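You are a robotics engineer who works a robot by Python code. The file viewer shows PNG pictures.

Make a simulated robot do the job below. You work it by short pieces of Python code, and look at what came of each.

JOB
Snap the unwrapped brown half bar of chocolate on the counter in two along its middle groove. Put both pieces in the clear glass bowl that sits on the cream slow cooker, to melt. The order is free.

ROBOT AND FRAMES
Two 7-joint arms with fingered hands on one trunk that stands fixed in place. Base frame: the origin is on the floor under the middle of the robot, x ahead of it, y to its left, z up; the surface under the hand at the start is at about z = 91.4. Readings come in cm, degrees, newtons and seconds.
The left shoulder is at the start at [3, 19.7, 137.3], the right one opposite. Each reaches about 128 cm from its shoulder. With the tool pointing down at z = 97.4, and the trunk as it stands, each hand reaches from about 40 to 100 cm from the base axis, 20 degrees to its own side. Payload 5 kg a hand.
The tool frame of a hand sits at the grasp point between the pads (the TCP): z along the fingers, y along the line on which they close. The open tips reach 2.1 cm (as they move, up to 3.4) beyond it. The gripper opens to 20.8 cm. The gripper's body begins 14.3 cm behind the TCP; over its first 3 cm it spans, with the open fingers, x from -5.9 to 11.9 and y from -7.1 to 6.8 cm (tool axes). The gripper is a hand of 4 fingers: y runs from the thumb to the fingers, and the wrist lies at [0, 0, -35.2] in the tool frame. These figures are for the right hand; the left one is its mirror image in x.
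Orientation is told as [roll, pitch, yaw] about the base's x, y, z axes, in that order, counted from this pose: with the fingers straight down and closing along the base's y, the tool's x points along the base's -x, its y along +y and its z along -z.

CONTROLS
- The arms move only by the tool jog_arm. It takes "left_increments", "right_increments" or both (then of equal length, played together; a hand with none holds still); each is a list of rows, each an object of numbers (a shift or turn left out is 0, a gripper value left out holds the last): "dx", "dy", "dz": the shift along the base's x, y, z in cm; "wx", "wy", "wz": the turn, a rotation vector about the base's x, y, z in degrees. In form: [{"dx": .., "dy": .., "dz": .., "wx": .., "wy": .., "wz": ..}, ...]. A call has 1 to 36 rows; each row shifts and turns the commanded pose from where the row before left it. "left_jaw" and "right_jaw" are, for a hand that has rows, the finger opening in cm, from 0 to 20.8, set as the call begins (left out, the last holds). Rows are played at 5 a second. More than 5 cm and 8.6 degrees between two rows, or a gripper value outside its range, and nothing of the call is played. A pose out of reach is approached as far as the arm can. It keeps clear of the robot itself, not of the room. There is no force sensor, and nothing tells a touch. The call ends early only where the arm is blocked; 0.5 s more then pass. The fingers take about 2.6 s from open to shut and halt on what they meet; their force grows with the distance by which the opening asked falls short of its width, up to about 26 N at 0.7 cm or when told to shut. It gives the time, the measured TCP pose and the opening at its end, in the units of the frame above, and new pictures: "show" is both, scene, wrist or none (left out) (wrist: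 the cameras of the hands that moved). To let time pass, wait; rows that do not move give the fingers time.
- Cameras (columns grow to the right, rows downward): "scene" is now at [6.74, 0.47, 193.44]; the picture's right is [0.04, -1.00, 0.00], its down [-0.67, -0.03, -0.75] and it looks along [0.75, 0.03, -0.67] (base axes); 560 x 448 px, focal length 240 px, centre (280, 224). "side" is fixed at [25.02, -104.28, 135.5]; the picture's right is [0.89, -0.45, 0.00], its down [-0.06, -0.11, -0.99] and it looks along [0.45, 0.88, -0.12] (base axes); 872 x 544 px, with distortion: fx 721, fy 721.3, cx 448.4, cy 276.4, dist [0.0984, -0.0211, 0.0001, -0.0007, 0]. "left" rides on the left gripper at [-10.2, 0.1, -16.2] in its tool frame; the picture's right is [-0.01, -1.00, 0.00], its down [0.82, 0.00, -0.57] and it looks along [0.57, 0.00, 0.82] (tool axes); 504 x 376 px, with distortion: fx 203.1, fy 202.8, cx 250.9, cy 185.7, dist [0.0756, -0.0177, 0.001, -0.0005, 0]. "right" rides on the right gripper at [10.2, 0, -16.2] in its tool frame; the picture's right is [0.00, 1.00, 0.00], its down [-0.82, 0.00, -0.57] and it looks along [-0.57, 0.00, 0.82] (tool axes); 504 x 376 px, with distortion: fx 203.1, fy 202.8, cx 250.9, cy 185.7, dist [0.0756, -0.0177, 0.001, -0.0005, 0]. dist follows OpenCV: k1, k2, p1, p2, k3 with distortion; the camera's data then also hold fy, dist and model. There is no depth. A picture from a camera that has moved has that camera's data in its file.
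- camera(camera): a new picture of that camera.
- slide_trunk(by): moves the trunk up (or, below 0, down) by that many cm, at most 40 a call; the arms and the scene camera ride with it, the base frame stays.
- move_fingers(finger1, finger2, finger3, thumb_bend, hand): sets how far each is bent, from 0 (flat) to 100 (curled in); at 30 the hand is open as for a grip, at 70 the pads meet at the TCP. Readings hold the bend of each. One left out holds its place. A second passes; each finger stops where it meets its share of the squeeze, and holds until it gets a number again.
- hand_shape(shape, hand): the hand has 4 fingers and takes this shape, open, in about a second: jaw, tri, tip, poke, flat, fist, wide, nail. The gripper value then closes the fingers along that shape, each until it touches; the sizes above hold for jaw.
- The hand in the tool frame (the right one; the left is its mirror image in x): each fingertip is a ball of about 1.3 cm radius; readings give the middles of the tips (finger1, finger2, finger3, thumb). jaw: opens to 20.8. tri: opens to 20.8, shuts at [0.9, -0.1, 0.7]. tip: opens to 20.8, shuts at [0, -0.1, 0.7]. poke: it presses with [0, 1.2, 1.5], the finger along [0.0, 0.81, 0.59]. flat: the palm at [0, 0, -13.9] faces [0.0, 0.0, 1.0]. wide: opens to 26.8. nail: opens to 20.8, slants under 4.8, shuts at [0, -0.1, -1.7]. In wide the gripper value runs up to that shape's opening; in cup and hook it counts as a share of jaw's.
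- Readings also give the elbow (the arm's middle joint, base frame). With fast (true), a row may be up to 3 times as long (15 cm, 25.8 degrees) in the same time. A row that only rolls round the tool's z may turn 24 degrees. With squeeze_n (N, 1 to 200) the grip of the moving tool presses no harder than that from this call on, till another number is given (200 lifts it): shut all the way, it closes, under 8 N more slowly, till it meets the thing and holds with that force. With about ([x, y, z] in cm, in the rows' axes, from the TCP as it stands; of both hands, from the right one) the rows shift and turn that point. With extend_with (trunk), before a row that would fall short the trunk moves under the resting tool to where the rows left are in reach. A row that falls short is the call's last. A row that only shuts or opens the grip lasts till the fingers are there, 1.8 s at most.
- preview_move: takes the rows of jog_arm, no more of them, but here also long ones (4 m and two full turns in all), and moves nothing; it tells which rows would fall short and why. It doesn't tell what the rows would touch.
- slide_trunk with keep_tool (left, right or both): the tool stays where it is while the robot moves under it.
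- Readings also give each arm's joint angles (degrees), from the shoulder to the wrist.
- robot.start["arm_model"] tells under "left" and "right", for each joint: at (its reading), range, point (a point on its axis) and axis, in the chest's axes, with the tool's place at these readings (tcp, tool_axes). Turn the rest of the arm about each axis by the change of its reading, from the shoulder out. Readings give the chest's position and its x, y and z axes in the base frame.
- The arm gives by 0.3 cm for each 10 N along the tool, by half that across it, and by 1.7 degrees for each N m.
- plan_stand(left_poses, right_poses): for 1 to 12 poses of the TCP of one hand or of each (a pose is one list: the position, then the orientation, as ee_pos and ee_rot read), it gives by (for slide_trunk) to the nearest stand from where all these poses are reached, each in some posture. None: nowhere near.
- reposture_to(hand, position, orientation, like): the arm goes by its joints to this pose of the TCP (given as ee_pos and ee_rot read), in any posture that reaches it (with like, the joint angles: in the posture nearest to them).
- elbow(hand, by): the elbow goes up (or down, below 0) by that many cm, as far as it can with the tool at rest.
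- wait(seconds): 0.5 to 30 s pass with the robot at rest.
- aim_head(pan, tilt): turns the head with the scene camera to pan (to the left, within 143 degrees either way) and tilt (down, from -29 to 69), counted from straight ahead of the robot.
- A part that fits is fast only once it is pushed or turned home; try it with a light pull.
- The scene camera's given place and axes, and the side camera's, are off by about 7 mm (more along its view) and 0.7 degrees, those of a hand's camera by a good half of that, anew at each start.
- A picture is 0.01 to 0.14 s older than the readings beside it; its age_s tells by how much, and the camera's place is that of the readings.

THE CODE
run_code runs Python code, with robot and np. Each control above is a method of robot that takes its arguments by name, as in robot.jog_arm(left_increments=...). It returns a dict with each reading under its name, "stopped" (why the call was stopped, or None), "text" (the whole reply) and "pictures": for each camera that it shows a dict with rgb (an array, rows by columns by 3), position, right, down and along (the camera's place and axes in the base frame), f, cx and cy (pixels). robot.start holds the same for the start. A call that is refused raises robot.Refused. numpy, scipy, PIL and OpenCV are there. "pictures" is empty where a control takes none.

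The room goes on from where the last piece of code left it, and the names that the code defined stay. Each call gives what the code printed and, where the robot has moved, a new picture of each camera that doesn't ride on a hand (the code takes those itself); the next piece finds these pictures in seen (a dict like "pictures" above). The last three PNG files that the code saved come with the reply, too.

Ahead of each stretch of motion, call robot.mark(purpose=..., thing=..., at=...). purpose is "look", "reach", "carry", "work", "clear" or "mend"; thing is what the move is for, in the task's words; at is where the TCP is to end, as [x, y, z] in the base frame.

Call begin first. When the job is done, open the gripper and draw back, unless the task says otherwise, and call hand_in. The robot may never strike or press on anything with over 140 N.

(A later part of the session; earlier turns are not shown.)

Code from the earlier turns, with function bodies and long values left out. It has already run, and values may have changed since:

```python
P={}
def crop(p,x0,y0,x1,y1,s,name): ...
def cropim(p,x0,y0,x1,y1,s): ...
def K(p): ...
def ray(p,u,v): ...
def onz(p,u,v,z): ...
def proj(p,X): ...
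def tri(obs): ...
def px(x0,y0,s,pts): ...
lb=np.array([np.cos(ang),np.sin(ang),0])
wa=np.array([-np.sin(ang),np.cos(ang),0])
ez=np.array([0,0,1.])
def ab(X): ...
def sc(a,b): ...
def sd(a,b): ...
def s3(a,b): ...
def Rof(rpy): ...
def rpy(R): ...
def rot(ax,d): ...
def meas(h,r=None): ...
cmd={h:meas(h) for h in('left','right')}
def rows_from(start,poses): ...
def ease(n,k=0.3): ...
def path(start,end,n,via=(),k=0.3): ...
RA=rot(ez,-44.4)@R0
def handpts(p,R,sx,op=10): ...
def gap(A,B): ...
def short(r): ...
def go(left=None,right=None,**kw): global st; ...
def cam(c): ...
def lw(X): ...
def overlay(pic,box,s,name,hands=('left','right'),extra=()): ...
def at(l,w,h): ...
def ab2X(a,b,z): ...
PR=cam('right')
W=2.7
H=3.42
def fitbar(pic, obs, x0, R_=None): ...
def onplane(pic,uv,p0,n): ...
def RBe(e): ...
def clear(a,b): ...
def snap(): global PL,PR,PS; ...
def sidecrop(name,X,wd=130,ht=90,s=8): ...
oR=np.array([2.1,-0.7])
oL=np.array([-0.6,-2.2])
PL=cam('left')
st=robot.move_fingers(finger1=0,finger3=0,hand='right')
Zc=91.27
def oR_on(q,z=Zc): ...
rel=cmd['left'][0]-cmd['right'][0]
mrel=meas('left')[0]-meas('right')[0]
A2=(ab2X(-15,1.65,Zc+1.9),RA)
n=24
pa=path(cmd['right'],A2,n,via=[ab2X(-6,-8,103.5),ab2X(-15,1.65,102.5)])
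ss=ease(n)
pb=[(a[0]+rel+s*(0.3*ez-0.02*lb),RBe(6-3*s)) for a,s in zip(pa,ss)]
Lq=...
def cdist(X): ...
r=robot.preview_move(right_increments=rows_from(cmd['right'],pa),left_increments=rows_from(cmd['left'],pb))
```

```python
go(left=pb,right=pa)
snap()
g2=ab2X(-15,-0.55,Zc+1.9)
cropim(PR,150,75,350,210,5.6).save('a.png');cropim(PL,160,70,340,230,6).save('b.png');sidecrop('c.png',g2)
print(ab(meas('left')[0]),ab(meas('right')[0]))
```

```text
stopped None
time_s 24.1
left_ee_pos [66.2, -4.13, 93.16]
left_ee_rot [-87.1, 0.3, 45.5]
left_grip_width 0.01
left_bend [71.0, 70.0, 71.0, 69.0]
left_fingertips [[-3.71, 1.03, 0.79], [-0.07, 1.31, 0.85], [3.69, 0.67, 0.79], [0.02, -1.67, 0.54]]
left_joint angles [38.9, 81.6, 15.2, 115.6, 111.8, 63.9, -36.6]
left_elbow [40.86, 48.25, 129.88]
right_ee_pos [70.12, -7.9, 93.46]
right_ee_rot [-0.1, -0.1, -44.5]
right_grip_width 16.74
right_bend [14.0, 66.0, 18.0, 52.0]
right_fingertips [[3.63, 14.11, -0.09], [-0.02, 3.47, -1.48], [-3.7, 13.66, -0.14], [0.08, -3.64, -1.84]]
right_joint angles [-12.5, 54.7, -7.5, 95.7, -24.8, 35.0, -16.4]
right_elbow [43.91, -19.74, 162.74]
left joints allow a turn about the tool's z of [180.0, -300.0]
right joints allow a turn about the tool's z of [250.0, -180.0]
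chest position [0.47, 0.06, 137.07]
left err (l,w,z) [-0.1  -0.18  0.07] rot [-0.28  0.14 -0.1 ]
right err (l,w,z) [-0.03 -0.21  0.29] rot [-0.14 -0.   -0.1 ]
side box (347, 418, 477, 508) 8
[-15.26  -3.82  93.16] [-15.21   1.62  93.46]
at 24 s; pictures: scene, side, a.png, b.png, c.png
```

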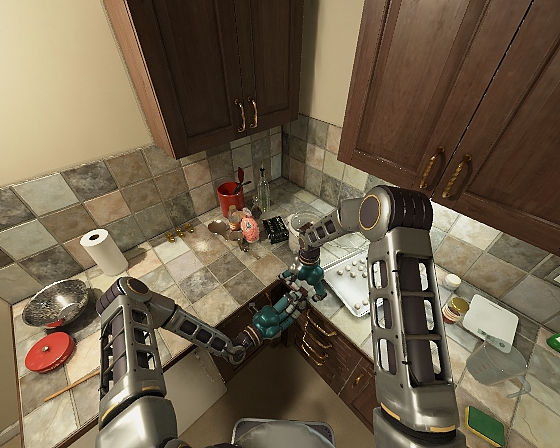

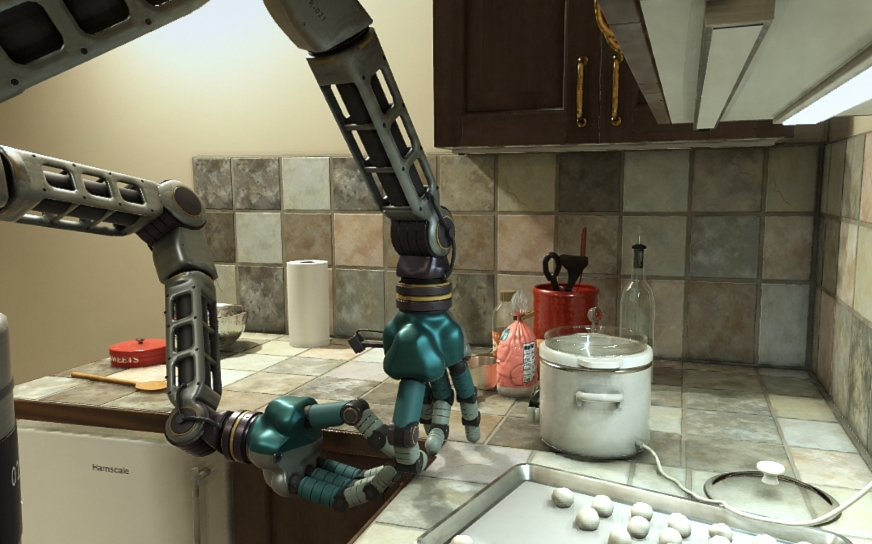

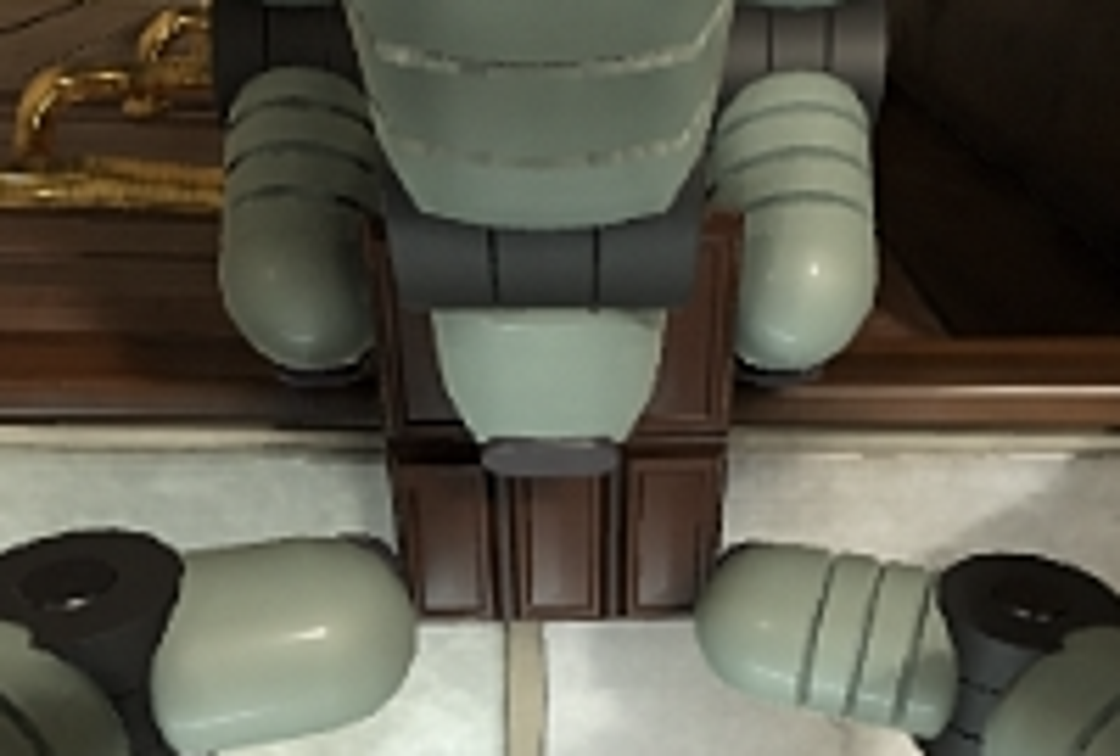

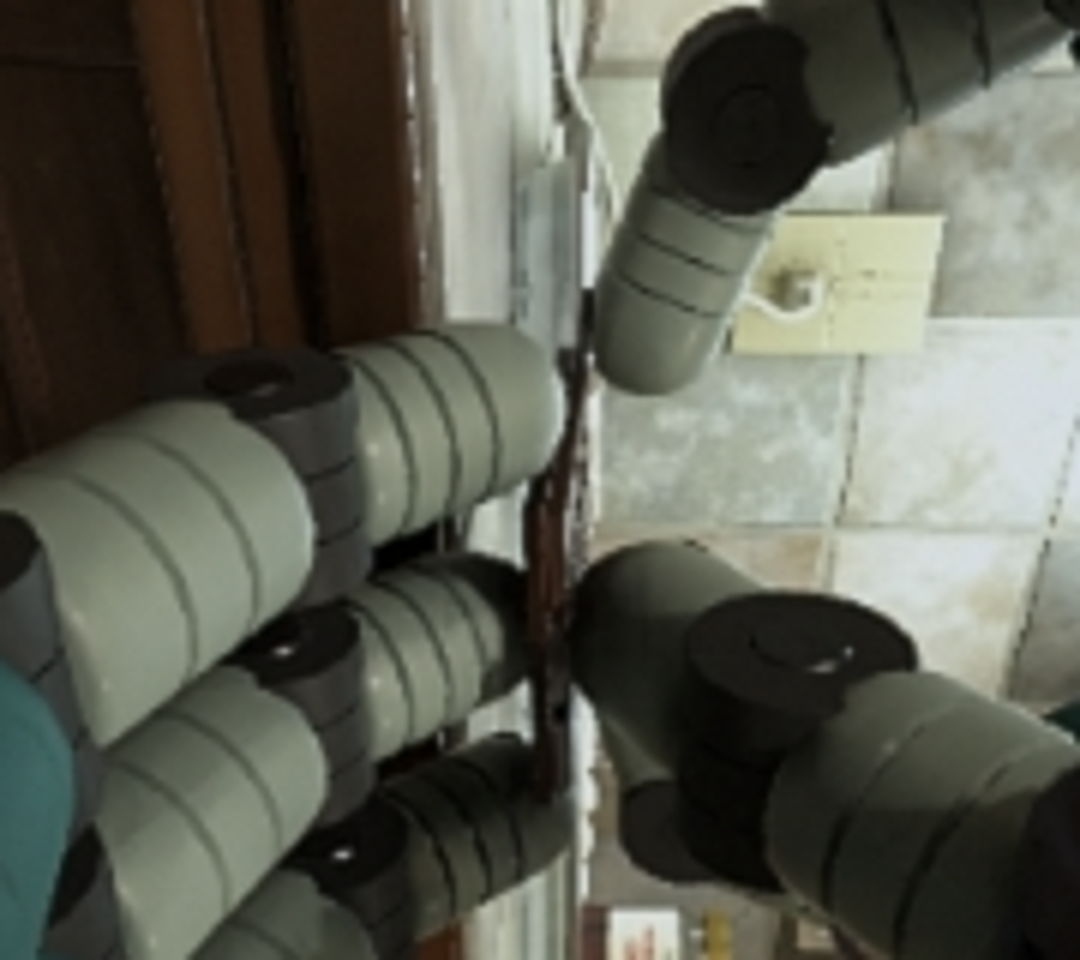

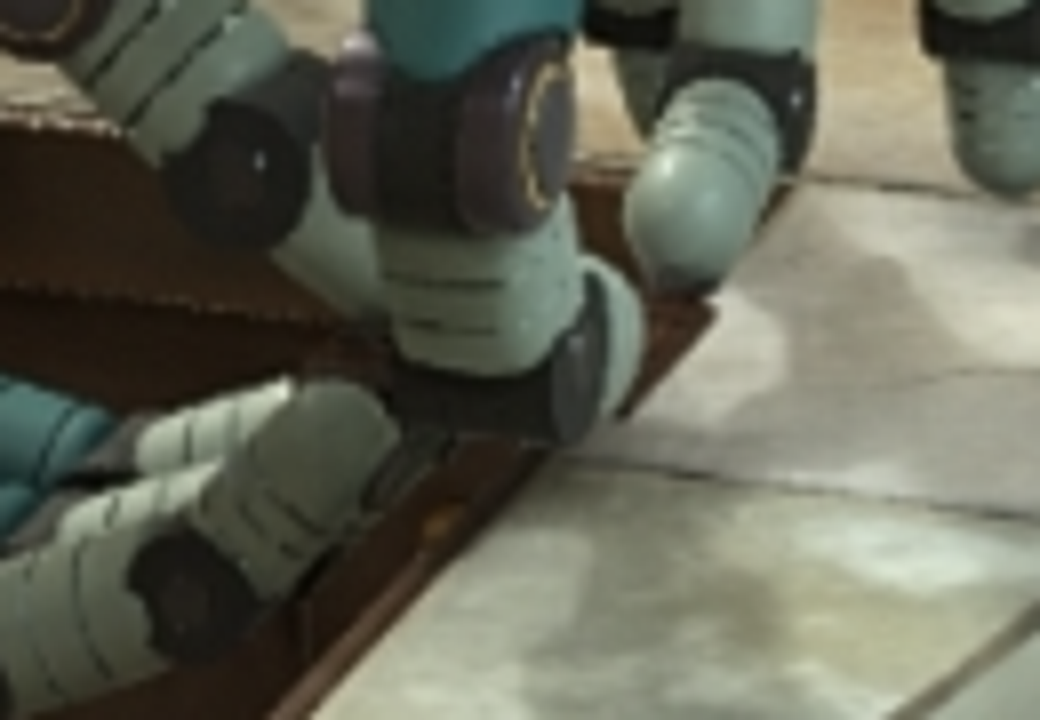

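```python
def LW(X): return ab(X)-[0,0,Zc]
cR=np.array(px(150,75,5.6,[(362,215),(745,212),(715,620)]))+oR;cL=np.array(px(160,70,6,[(537,800),(526,505),(559,352)]))+oL
for i in range(3): X,e=tri([(PR,*cR[i]),(PL,*cL[i])]);print('corner (a,b,h)',LW(X),e)
q=px(150,75,5.6,[(362,215),(745,212),(388,440),(731,437),(557,620)])
obs=list(zip([(-H,-W,0),(-H,W,0),(0,-W,0),(0,W,0),(H,0,0)],q,[(1,1)]*4+[(0,1)]))
x,res,(gp,gR)=fitbar(PR,obs,[16,-26,2,0,0]);print('groove',LW(gp),x[3:],res)
print('edge',[oR_on(q) for q in px(150,75,5.6,[(200,424),(900,430),(200,385),(900,388)])])
for h in('left','right'):
    p,R=meas(h);print(h,LW(p),[LW(p+R@t) for t in np.array(st[h+'_fingertips'])])
cropim(PL,235,105,285,155,20).save('a.png');cropim(PR,195,150,305,205,10).save('b.png')
```

```text
corner (a,b,h) [-17.85  -4.24   1.71] [0.07 0.07]
corner (a,b,h) [-12.49  -4.23   1.58] [0.12 0.12]
corner (a,b,h) [-12.51   2.59   1.79] [0.23 0.23]
groove [-15.05  -0.79   1.8 ] [-1.59  0.48] [ 0.17  0.14  0.29 -0.27 -0.1   0.18 -0.42 -0.01  0.   -0.03]
edge [array([-21.26,  -0.22,  91.27]), array([-9.11, -0.05, 91.27]), array([-21.12,  -0.94,  91.27]), array([-9.24, -0.83, 91.27])]
left [-15.26  -3.82   1.89] [array([-11.55,  -3.07,   0.8 ]), array([-15.19,  -3.03,   0.54]), array([-18.95,  -3.07,   1.2 ]), array([-15.27,  -3.19,   3.53])]
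right [-15.21   1.62   2.19] [array([-1.09, -1.98,  2.25]), array([-11.73,   1.65,   3.66]), array([-1.55,  5.35,  2.31]), array([-18.84,   1.53,   4.04])]
at 24 s; pictures: a.png, b.png
```

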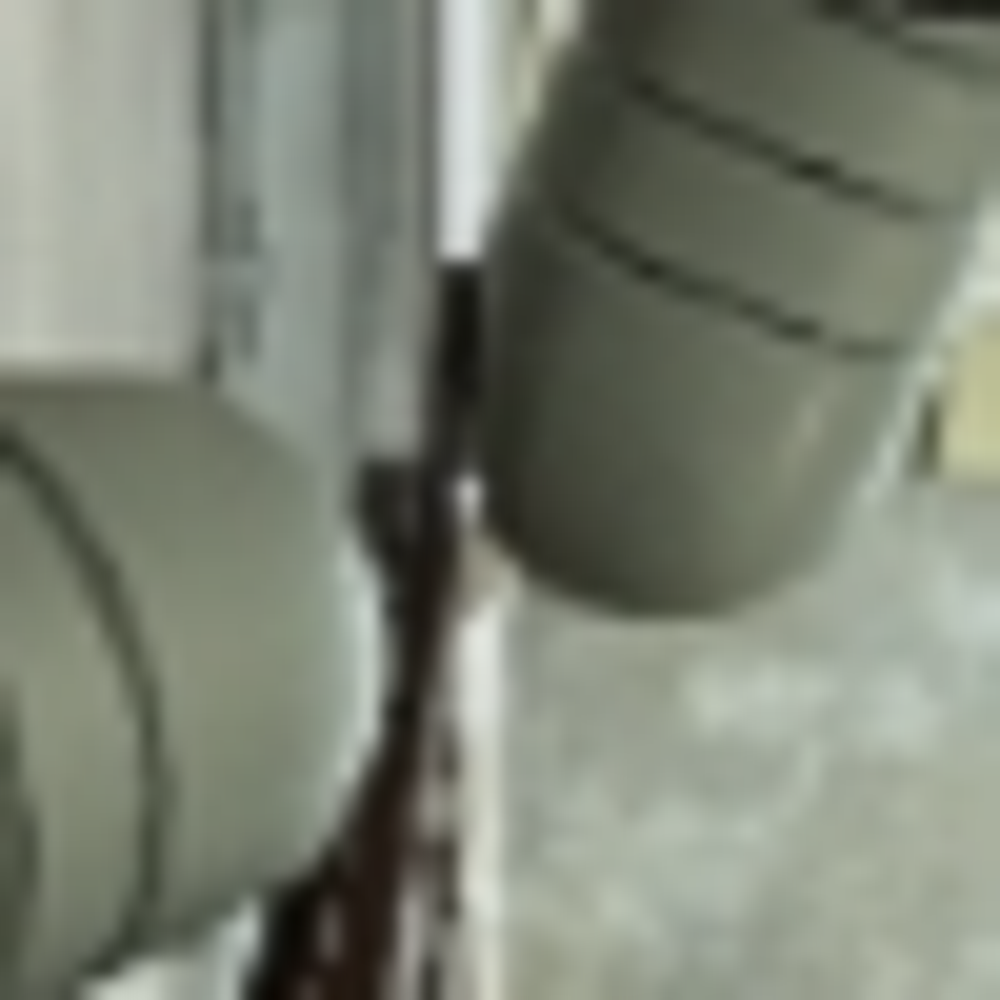

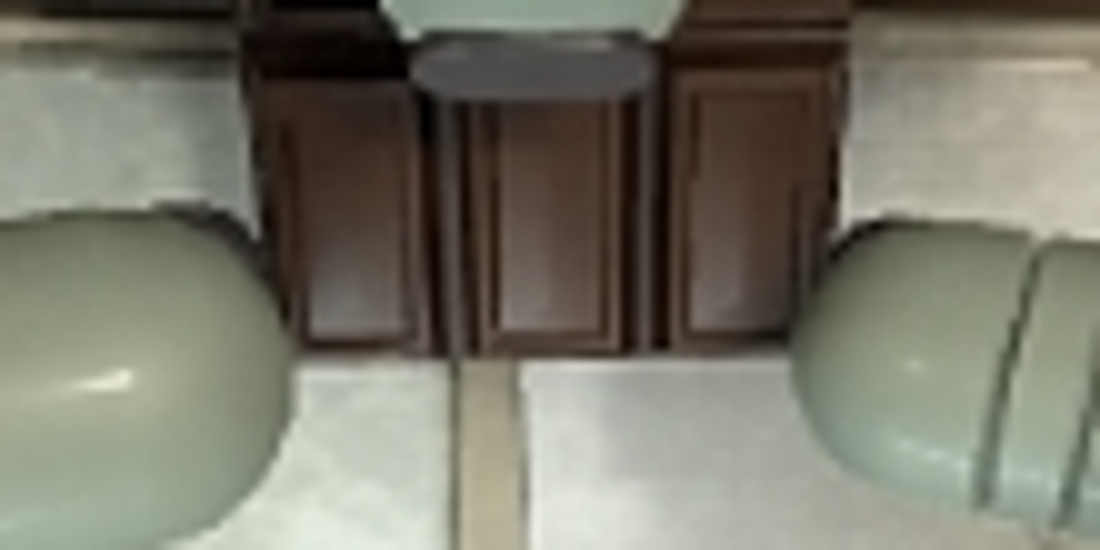

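```python
robot.mark(purpose='carry',thing='half bar of chocolate',at=[float(x) for x in ab2X(-15,1.9,Zc-0.1)])
A3=(cmd['right'][0]+0.17*wa+0.3*lb-2.15*ez,RA)
B3=(cmd['left'][0]+0.2*lb-1.62*ez,RBe(2))
a0=cmd['right'];b0=cmd['left']
fr=[0.05,0.15,0.35,0.6,0.85,1.0]
pa=[(a0[0]+(A3[0]-a0[0])*np.array([min(1,f*2.5),min(1,f*2.5),f]),RA) for f in fr]
pb=[(b0[0]+(B3[0]-b0[0])*f,RBe(3-f)) for f in fr]
go(left=pb,right=pa,right_jaw=4.95,squeeze_n=200)
def state():
    for h in('left','right'):
        p,R=meas(h);print(h,LW(p),'cmd',LW(cmd[h][0]),[LW(p+R@t).round(2).tolist() for t in np.array(st[h+'_fingertips'])])
def views():
    snap();cropim(PR,150,75,350,210,5.6).save('a.png');cropim(PL,160,70,340,230,6).save('b.png');sidecrop('c.png',ab2X(-15,-0.5,Zc+1))
state();views()
```

```text
stopped None
time_s 25.8
left_ee_pos [66.51, -4.34, 91.55]
left_ee_rot [-88.0, 0.1, 45.7]
left_grip_width 0.01
left_bend [71.0, 70.0, 72.0, 69.0]
left_fingertips [[-3.66, 0.85, 0.65], [-0.07, 1.31, 0.85], [3.74, 0.66, 0.62], [0.01, -1.6, 0.55]]
left_joint angles [39.0, 83.9, 14.6, 112.9, 110.1, 64.6, -35.9]
left_elbow [40.94, 47.42, 127.88]
right_ee_pos [70.57, -7.79, 91.43]
right_ee_rot [0.7, -0.1, -44.8]
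right_grip_width 4.84
right_bend [7.0, 65.0, 8.0, 50.0]
right_fingertips [[3.67, 15.16, -0.96], [0.04, 3.79, -1.4], [-3.8, 15.3, -1.05], [0.06, -4.1, -1.72]]
right_joint angles [-11.7, 56.3, -7.5, 95.2, -24.9, 32.9, -16.5]
right_elbow [44.53, -20.21, 161.49]
left joints allow a turn about the tool's z of [180.0, -220.0]
right joints allow a turn about the tool's z of [250.0, -180.0]
chest position [0.46, 0.06, 137.07]
left err (l,w,z) [ 0.07 -0.11  0.08] rot [-0.07  0.07  0.1 ]
right err (l,w,z) [-0.08  0.02  0.41] rot [ 0.43 -0.56 -0.4 ]
left [-15.19  -3.45   0.28] cmd [-15.08  -3.52   0.2 ] [[-11.53, -2.83, -0.6], [-15.12, -2.64, -1.06], [-18.93, -2.84, -0.39], [-15.19, -2.84, 1.86]]
right [-14.81   1.87   0.16] cmd [-14.83   1.95  -0.25] [[0.36, -1.7, 1.3], [-11.04, 1.85, 1.61], [0.45, 5.77, 1.4], [-18.93, 1.78, 1.83]]
side box (348, 423, 478, 513) 8
at 26 s; pictures: scene, side, a.png, b.png, c.png
```

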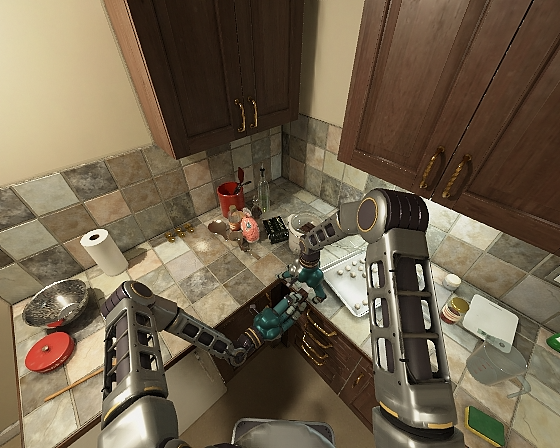

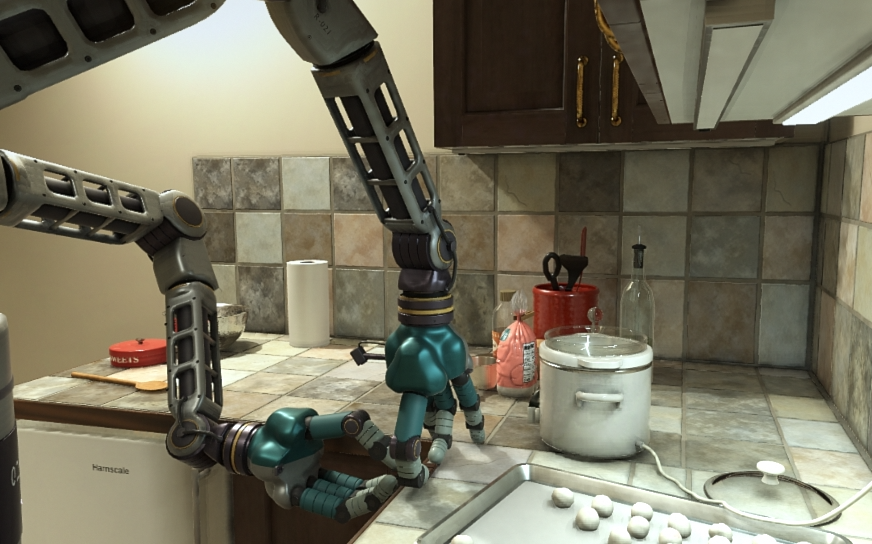

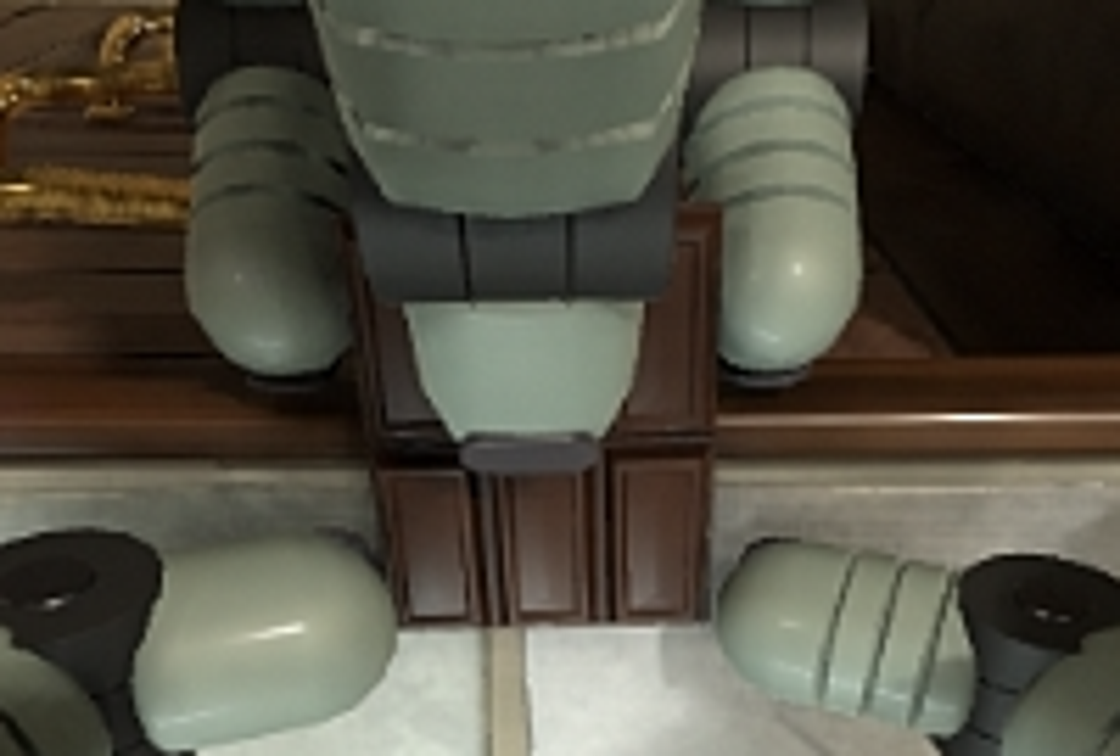

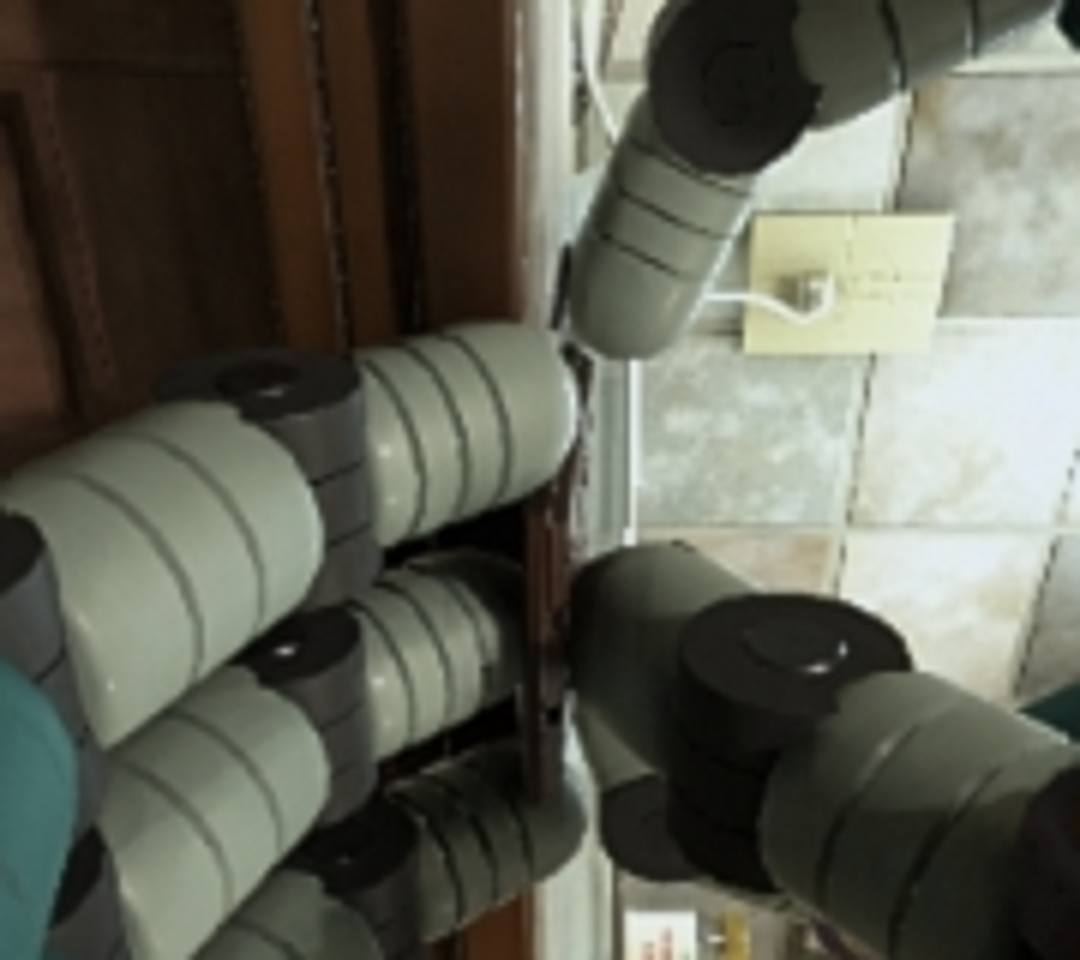

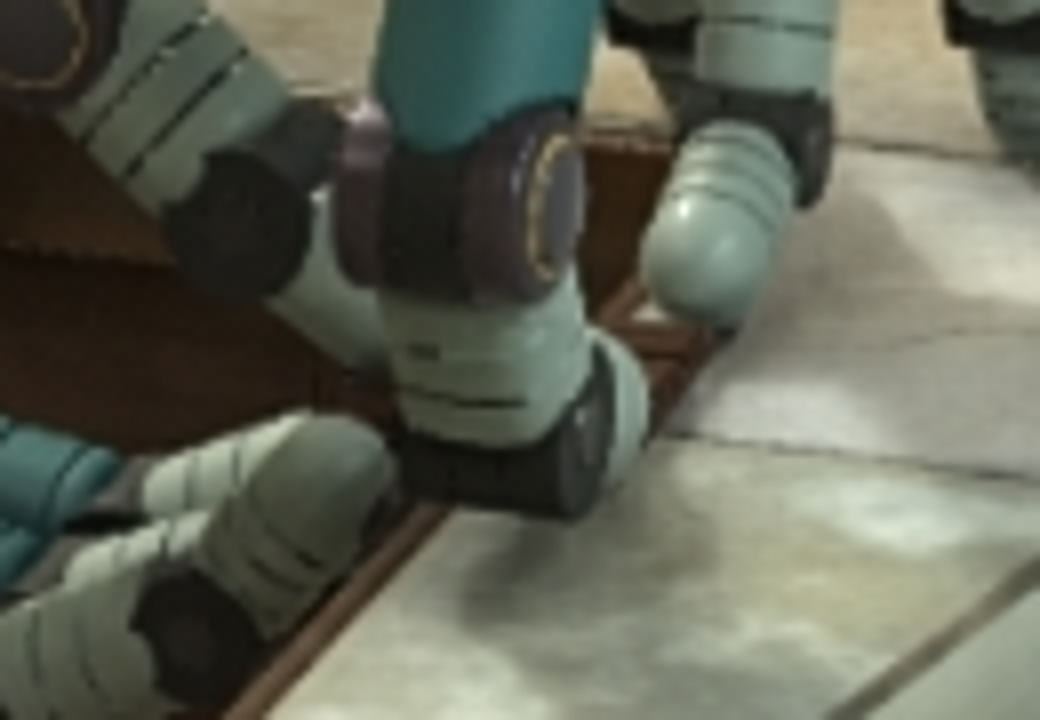

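```python
robot.mark(purpose='work',thing='half bar of chocolate',at=[float(x) for x in ab2X(-15,1.9,Zc-0.2)])
RAr=rot(lb,1.8)@RA
print('idle finger height change',(RAr@np.array([0,15.3,0]))[2])
a0=cmd['right'][0]
go(right=[(a0-0.1*wa-0.25*ez,RAr),(a0-0.1*wa-0.5*ez,RAr)])
go(right=[cmd['right']],right_jaw=4.0)
state();views()
```

```text
idle finger height change 0.4805846138953629
stopped None
time_s 26.7
left_ee_pos [66.5, -4.35, 91.55]
left_ee_rot [-87.9, 0.1, 45.7]
left_grip_width 0.01
left_bend [71.0, 70.0, 72.0, 69.0]
left_fingertips [[-3.66, 0.85, 0.65], [-0.07, 1.31, 0.85], [3.74, 0.66, 0.62], [0.01, -1.6, 0.55]]
left_joint angles [39.0, 83.9, 14.7, 112.9, 110.2, 64.5, -35.9]
left_elbow [40.94, 47.42, 127.88]
right_ee_pos [70.45, -8.03, 91.14]
right_ee_rot [2.1, -0.1, -44.5]
right_grip_width 4.86
right_bend [9.0, 65.0, 9.0, 50.0]
right_fingertips [[3.72, 15.0, -0.77], [0.04, 3.79, -1.4], [-3.67, 14.97, -0.8], [-0.03, -3.99, -1.97]]
right_joint angles [-10.9, 55.9, -7.2, 96.4, -25.1, 30.8, -17.1]
right_elbow [44.18, -20.59, 161.72]
right joints allow a turn about the tool's z of [250.0, -180.0]
chest position [0.56, 0.08, 137.01]
left err (l,w,z) [ 0.07 -0.12  0.08] rot [-0.    0.14  0.1 ]
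right err (l,w,z) [-0.   -0.14  0.62] rot [ 0.14 -0.28 -0.1 ]
stopped None
time_s 27.4
left_ee_pos [66.49, -4.36, 91.55]
left_ee_rot [-87.9, 0.1, 45.6]
left_grip_width 0.01
left_bend [71.0, 70.0, 72.0, 69.0]
left_fingertips [[-3.74, 0.83, 0.86], [-0.07, 1.31, 0.85], [3.74, 0.66, 0.62], [0.01, -1.6, 0.55]]
left_joint angles [39.0, 83.8, 14.7, 112.9, 110.2, 64.5, -35.9]
left_elbow [40.94, 47.42, 127.88]
right_ee_pos [70.45, -8.02, 91.14]
right_ee_rot [1.3, 0.0, -44.5]
right_grip_width 4.68
right_bend [5.0, 66.0, 2.0, 50.0]
right_fingertips [[3.76, 15.6, -1.3], [-0.01, 3.6, -1.51], [-3.7, 16.02, -1.59], [-0.01, -3.85, -1.98]]
right_joint angles [-11.3, 56.2, -7.5, 95.9, -25.1, 31.7, -16.8]
right_elbow [44.15, -20.68, 161.57]
right joints allow a turn about the tool's z of [250.0, -180.0]
chest position [0.57, 0.07, 137.0]
left err (l,w,z) [ 0.07 -0.14  0.08] rot [-0.    0.14 -0.  ]
right err (l,w,z) [-0.01 -0.13  0.62] rot [-0.36  0.35 -0.1 ]
left [-15.22  -3.45   0.28] cmd [-15.08  -3.52   0.2 ] [[-11.48, -2.62, -0.59], [-15.15, -2.65, -1.06], [-18.96, -2.85, -0.4], [-15.22, -2.84, 1.86]]
right [-15.06   1.94  -0.13] cmd [-14.93   1.95  -0.75] [[0.51, -1.79, 1.52], [-11.5, 1.96, 1.46], [0.91, 5.67, 1.82], [-18.96, 1.95, 1.76]]
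side box (348, 423, 478, 513) 8
at 27 s; pictures: scene, side, a.png, b.png, c.png
```

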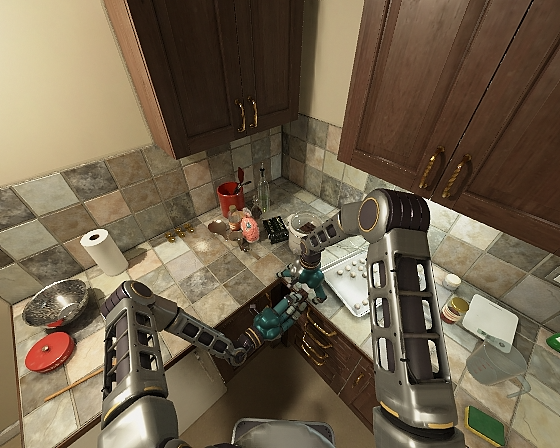

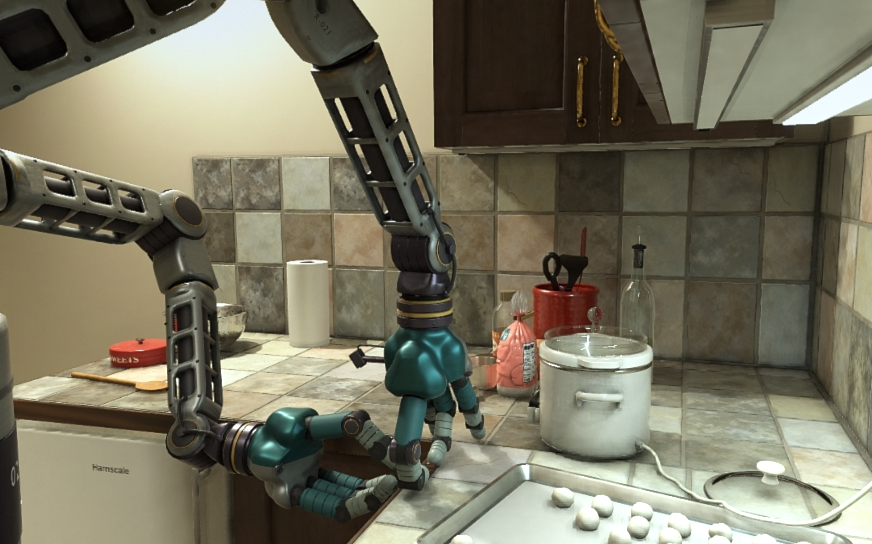

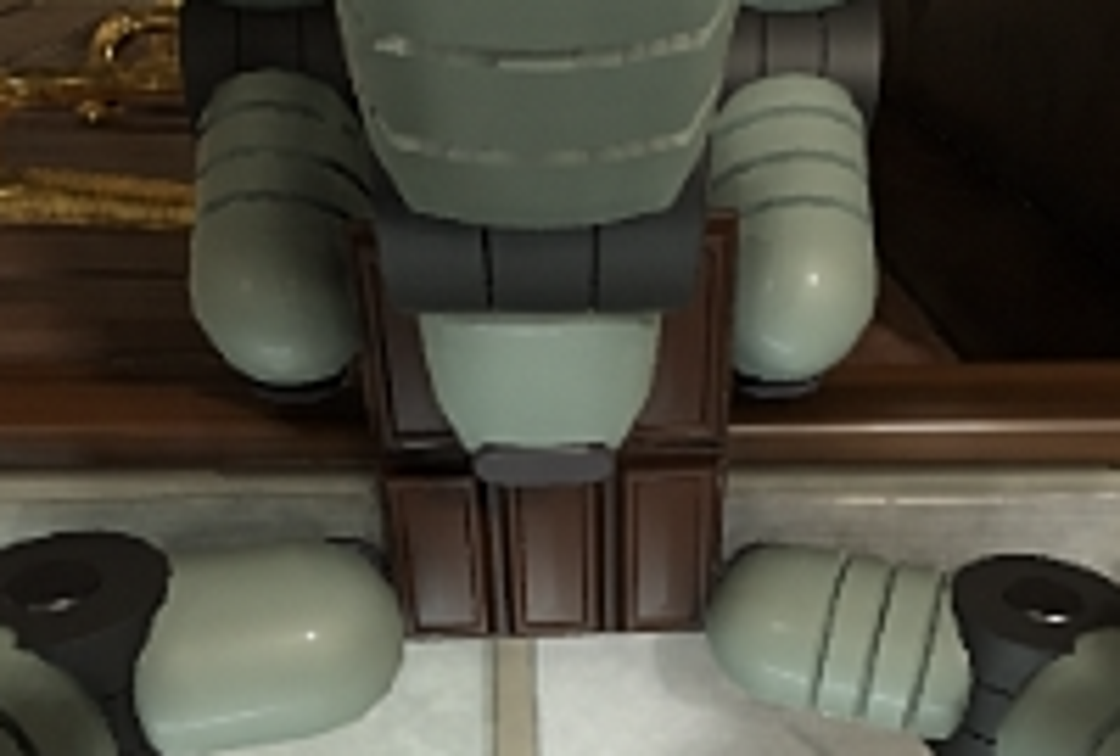

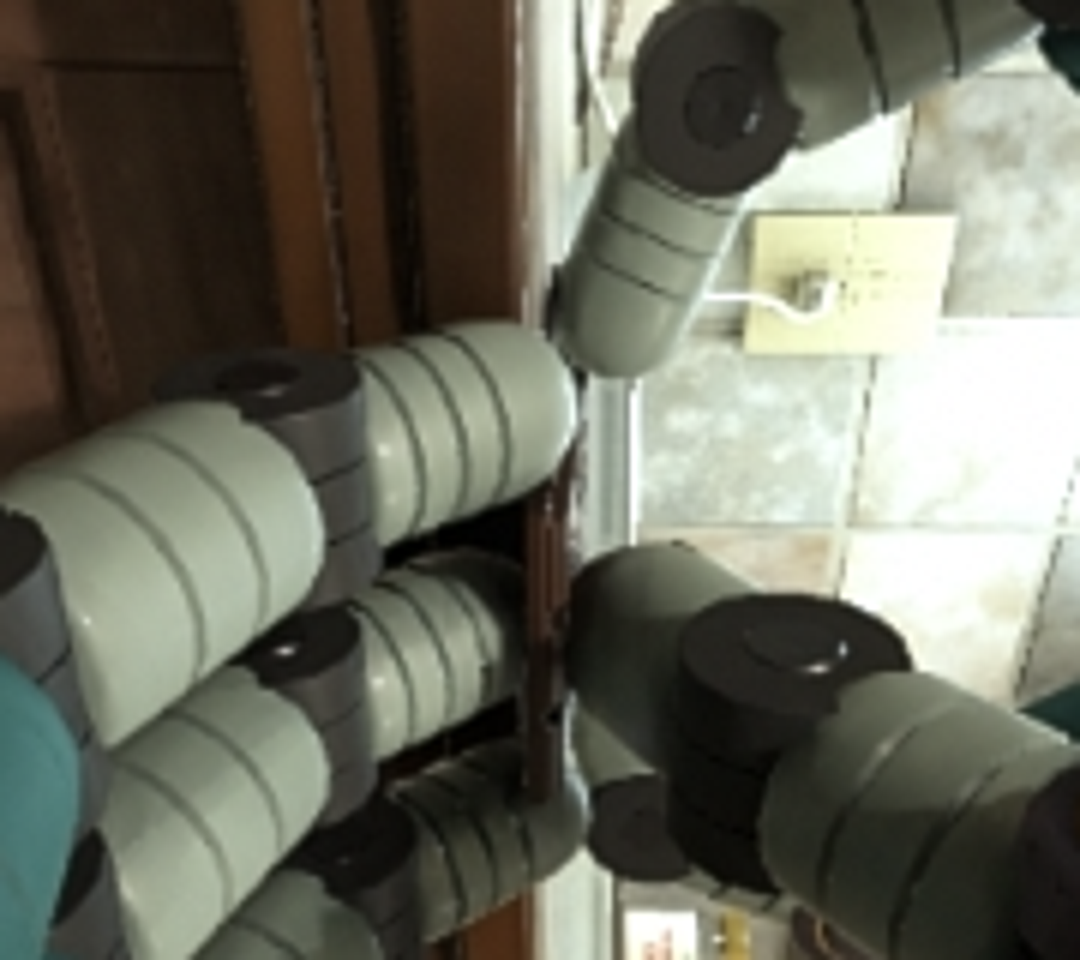

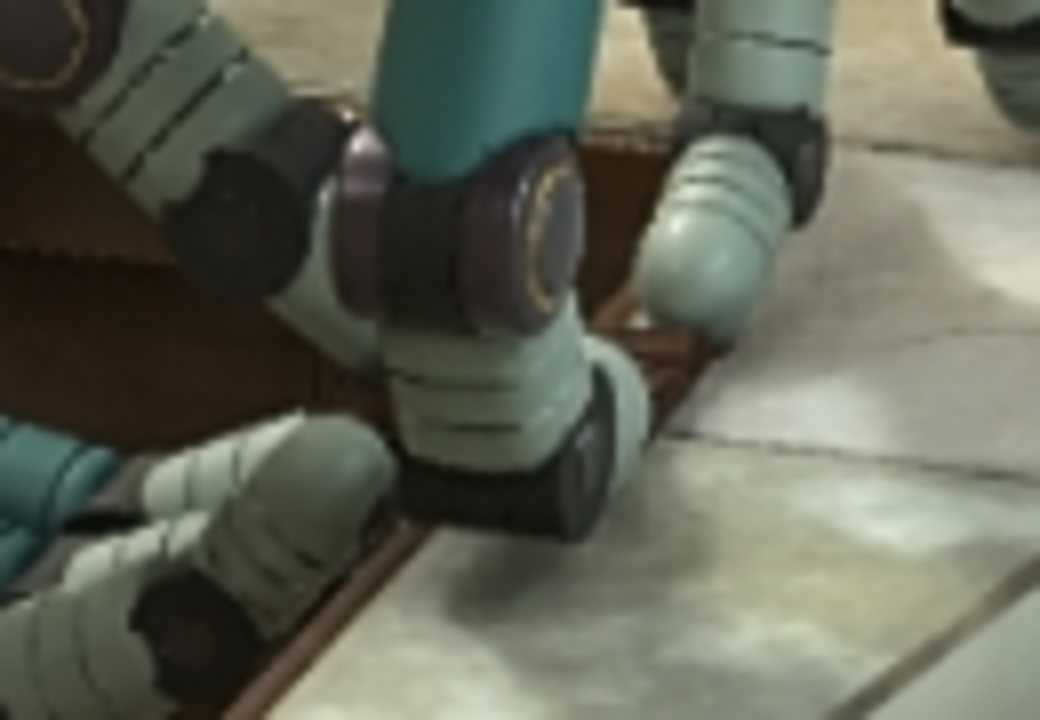

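```python
Bs=cmd['left'];As=cmd['right'];piv=ab2X(-15.1,-0.2,Zc)
def bend(th,d):
    Q=rot(wa,-th) if th else np.eye(3)
    return (piv+Q@(Bs[0]-piv-d*ez),Q@Bs[1])
robot.mark(purpose='work',thing='half bar of chocolate',at=[float(x) for x in bend(14,1.3)[0]])
fr=np.linspace(0,1,6)[1:]
go(left=[bend(8*f,0.7*f) for f in fr],right=[(As[0]-0.3*min(1,2*f)*ez,As[1]) for f in fr])
state();views()
```

```text
stopped None
time_s 28.9
left_ee_pos [66.43, -4.49, 91.24]
left_ee_rot [-96.8, 0.0, 45.3]
left_grip_width 0.01
left_bend [72.0, 71.0, 73.0, 69.0]
left_fingertips [[-3.66, 0.65, 0.73], [0.04, 1.08, 0.78], [3.75, 0.35, 0.43], [-0.08, -1.72, 0.54]]
left_joint angles [40.6, 90.2, 14.0, 104.8, 100.6, 70.8, -31.4]
left_elbow [40.15, 46.56, 122.76]
right_ee_pos [70.41, -8.03, 90.98]
right_ee_rot [1.6, -0.2, -44.5]
right_grip_width 4.78
right_bend [6.0, 66.0, 3.0, 50.0]
right_fingertips [[3.67, 15.47, -1.21], [0.02, 3.75, -1.58], [-3.62, 15.73, -1.31], [-0.01, -3.93, -2.04]]
right_joint angles [-11.2, 56.4, -7.5, 95.8, -25.2, 31.4, -16.8]
right_elbow [44.37, -20.43, 161.53]
left joints allow a turn about the tool's z of [160.0, -200.0]
right joints allow a turn about the tool's z of [250.0, -180.0]
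chest position [0.31, 0.06, 137.08]
left err (l,w,z) [ 0.02 -0.27  0.93] rot [-0.56 -0.57 -0.3 ]
right err (l,w,z) [-0.03 -0.17  0.76] rot [-0.28 -0.   -0.1 ]
left [-15.35  -3.4   -0.03] cmd [-15.08  -3.42  -0.96] [[-11.7, -2.58, -0.59], [-15.4, -2.5, -1.01], [-19.1, -2.95, -0.33], [-15.27, -3.07, 1.74]]
right [-15.1    1.92  -0.29] cmd [-14.93   1.95  -1.05] [[0.34, -1.73, 1.34], [-11.39, 1.9, 1.39], [0.58, 5.56, 1.47], [-19.08, 1.92, 1.64]]
side box (348, 423, 478, 513) 8
at 29 s; pictures: scene, side, a.png, b.png, c.png
```

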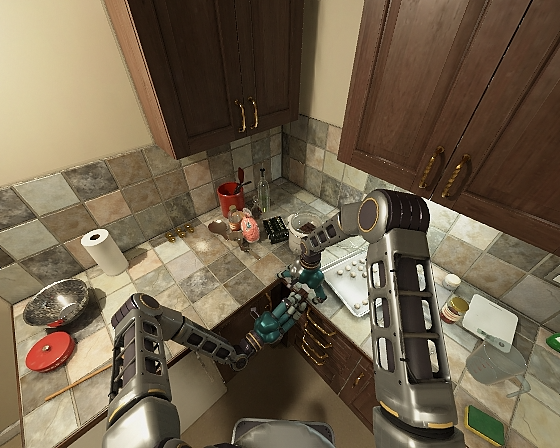

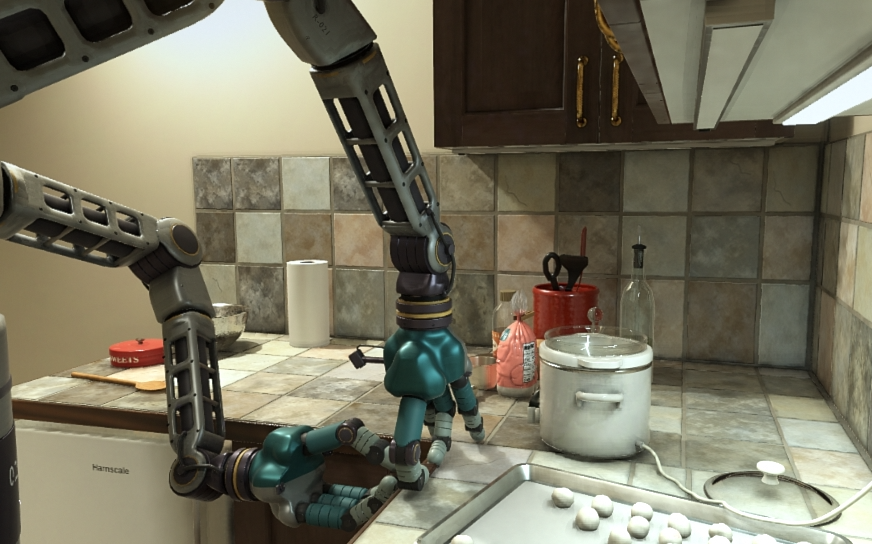

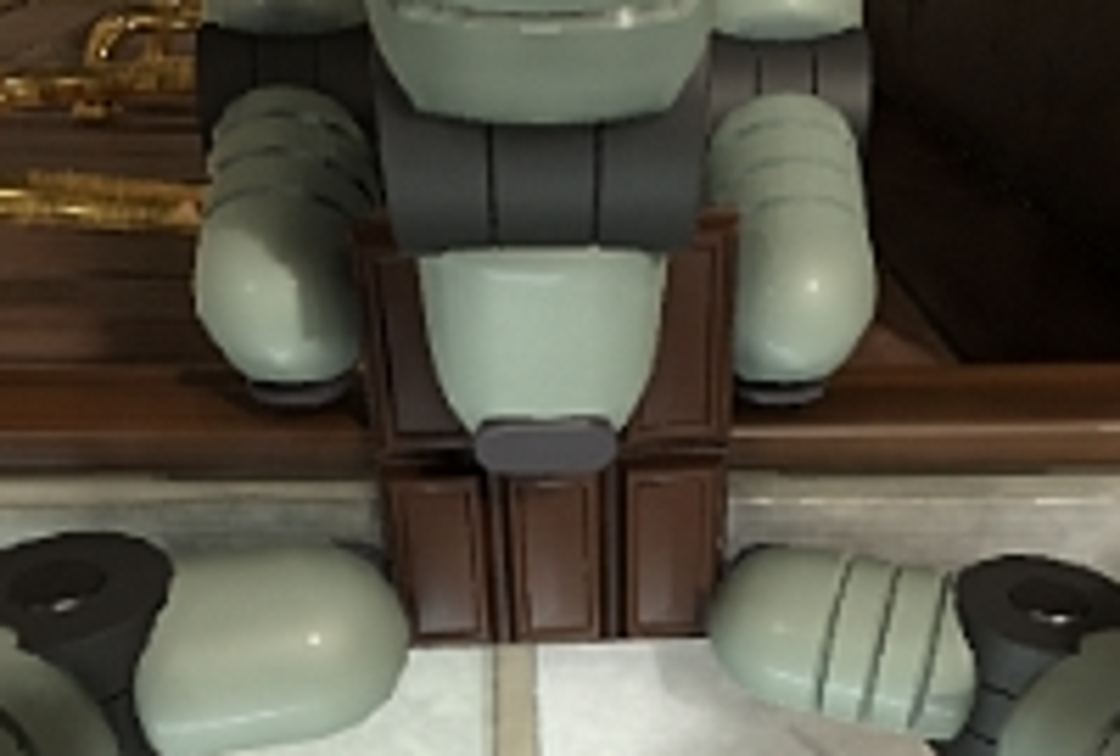

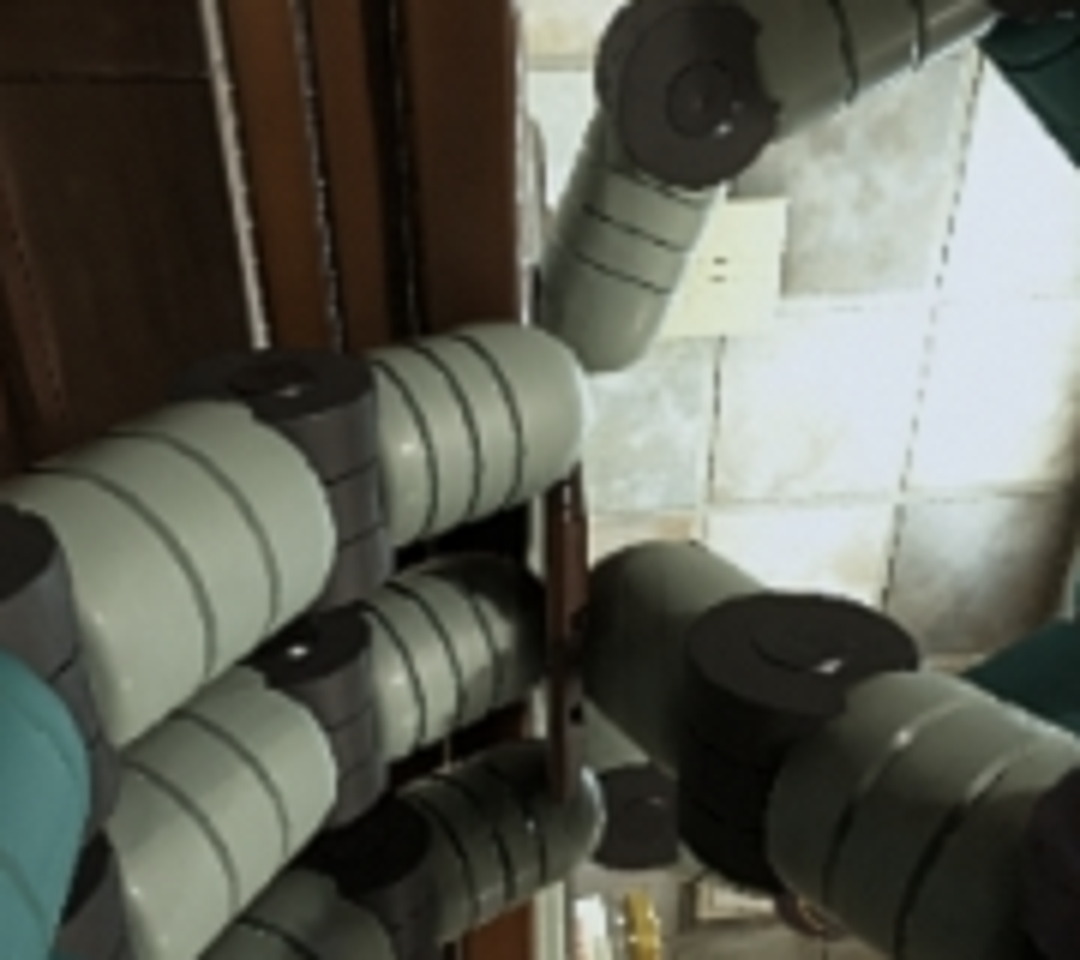

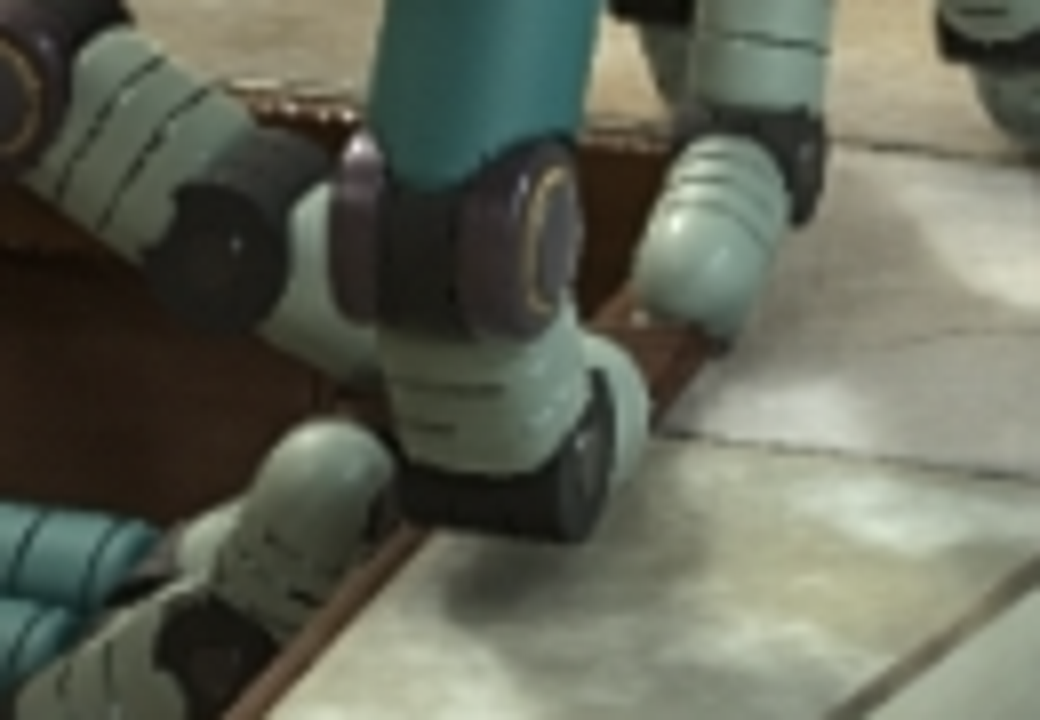

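```python
A_=cmd['right']
fr=np.linspace(0,1,5)[1:]
go(left=[bend(8+1*f,0.7+0.7*f) for f in fr],right=[(A_[0]-0.2*min(1,2*f)*ez,A_[1]) for f in fr])
state();views()
```

```text
stopped None
time_s 30.0
left_ee_pos [66.45, -4.37, 90.92]
left_ee_rot [-98.0, 0.1, 45.5]
left_grip_width 0.01
left_bend [72.0, 71.0, 73.0, 69.0]
left_fingertips [[-3.73, 0.42, 0.6], [-0.02, 0.95, 0.89], [3.78, 0.04, 0.45], [0.03, -2.03, 0.61]]
left_joint angles [40.7, 91.4, 14.0, 103.2, 99.5, 71.7, -30.8]
left_elbow [39.59, 46.24, 121.79]
right_ee_pos [70.39, -8.02, 90.94]
right_ee_rot [1.6, -0.3, -44.5]
right_grip_width 4.82
right_bend [6.0, 66.0, 3.0, 50.0]
right_fingertips [[3.67, 15.47, -1.21], [0.02, 3.75, -1.58], [-3.62, 15.73, -1.31], [0.05, -3.77, -2.06]]
right_joint angles [-11.1, 56.5, -7.5, 95.7, -25.2, 31.4, -16.9]
right_elbow [44.68, -19.99, 161.36]
left joints allow a turn about the tool's z of [160.0, -200.0]
right joints allow a turn about the tool's z of [250.0, -180.0]
chest position [0.16, 0.21, 137.14]
left err (l,w,z) [-0.18 -0.17  1.35] rot [-0.77 -0.64 -0.1 ]
right err (l,w,z) [-0.05 -0.17  0.92] rot [-0.35 -0.07 -0.1 ]
left [-15.25  -3.47  -0.35] cmd [-15.08  -3.29  -1.7 ] [[-11.52, -2.81, -0.69], [-15.24, -2.46, -1.17], [-19.03, -3.02, -0.32], [-15.28, -3.15, 1.75]]
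right [-15.1    1.9   -0.33] cmd [-14.93   1.95  -1.25] [[0.33, -1.75, 1.29], [-11.4, 1.88, 1.35], [0.58, 5.54, 1.44], [-18.93, 1.83, 1.62]]
side box (348, 423, 478, 513) 8
at 30 s; pictures: scene, side, a.png, b.png, c.png
```

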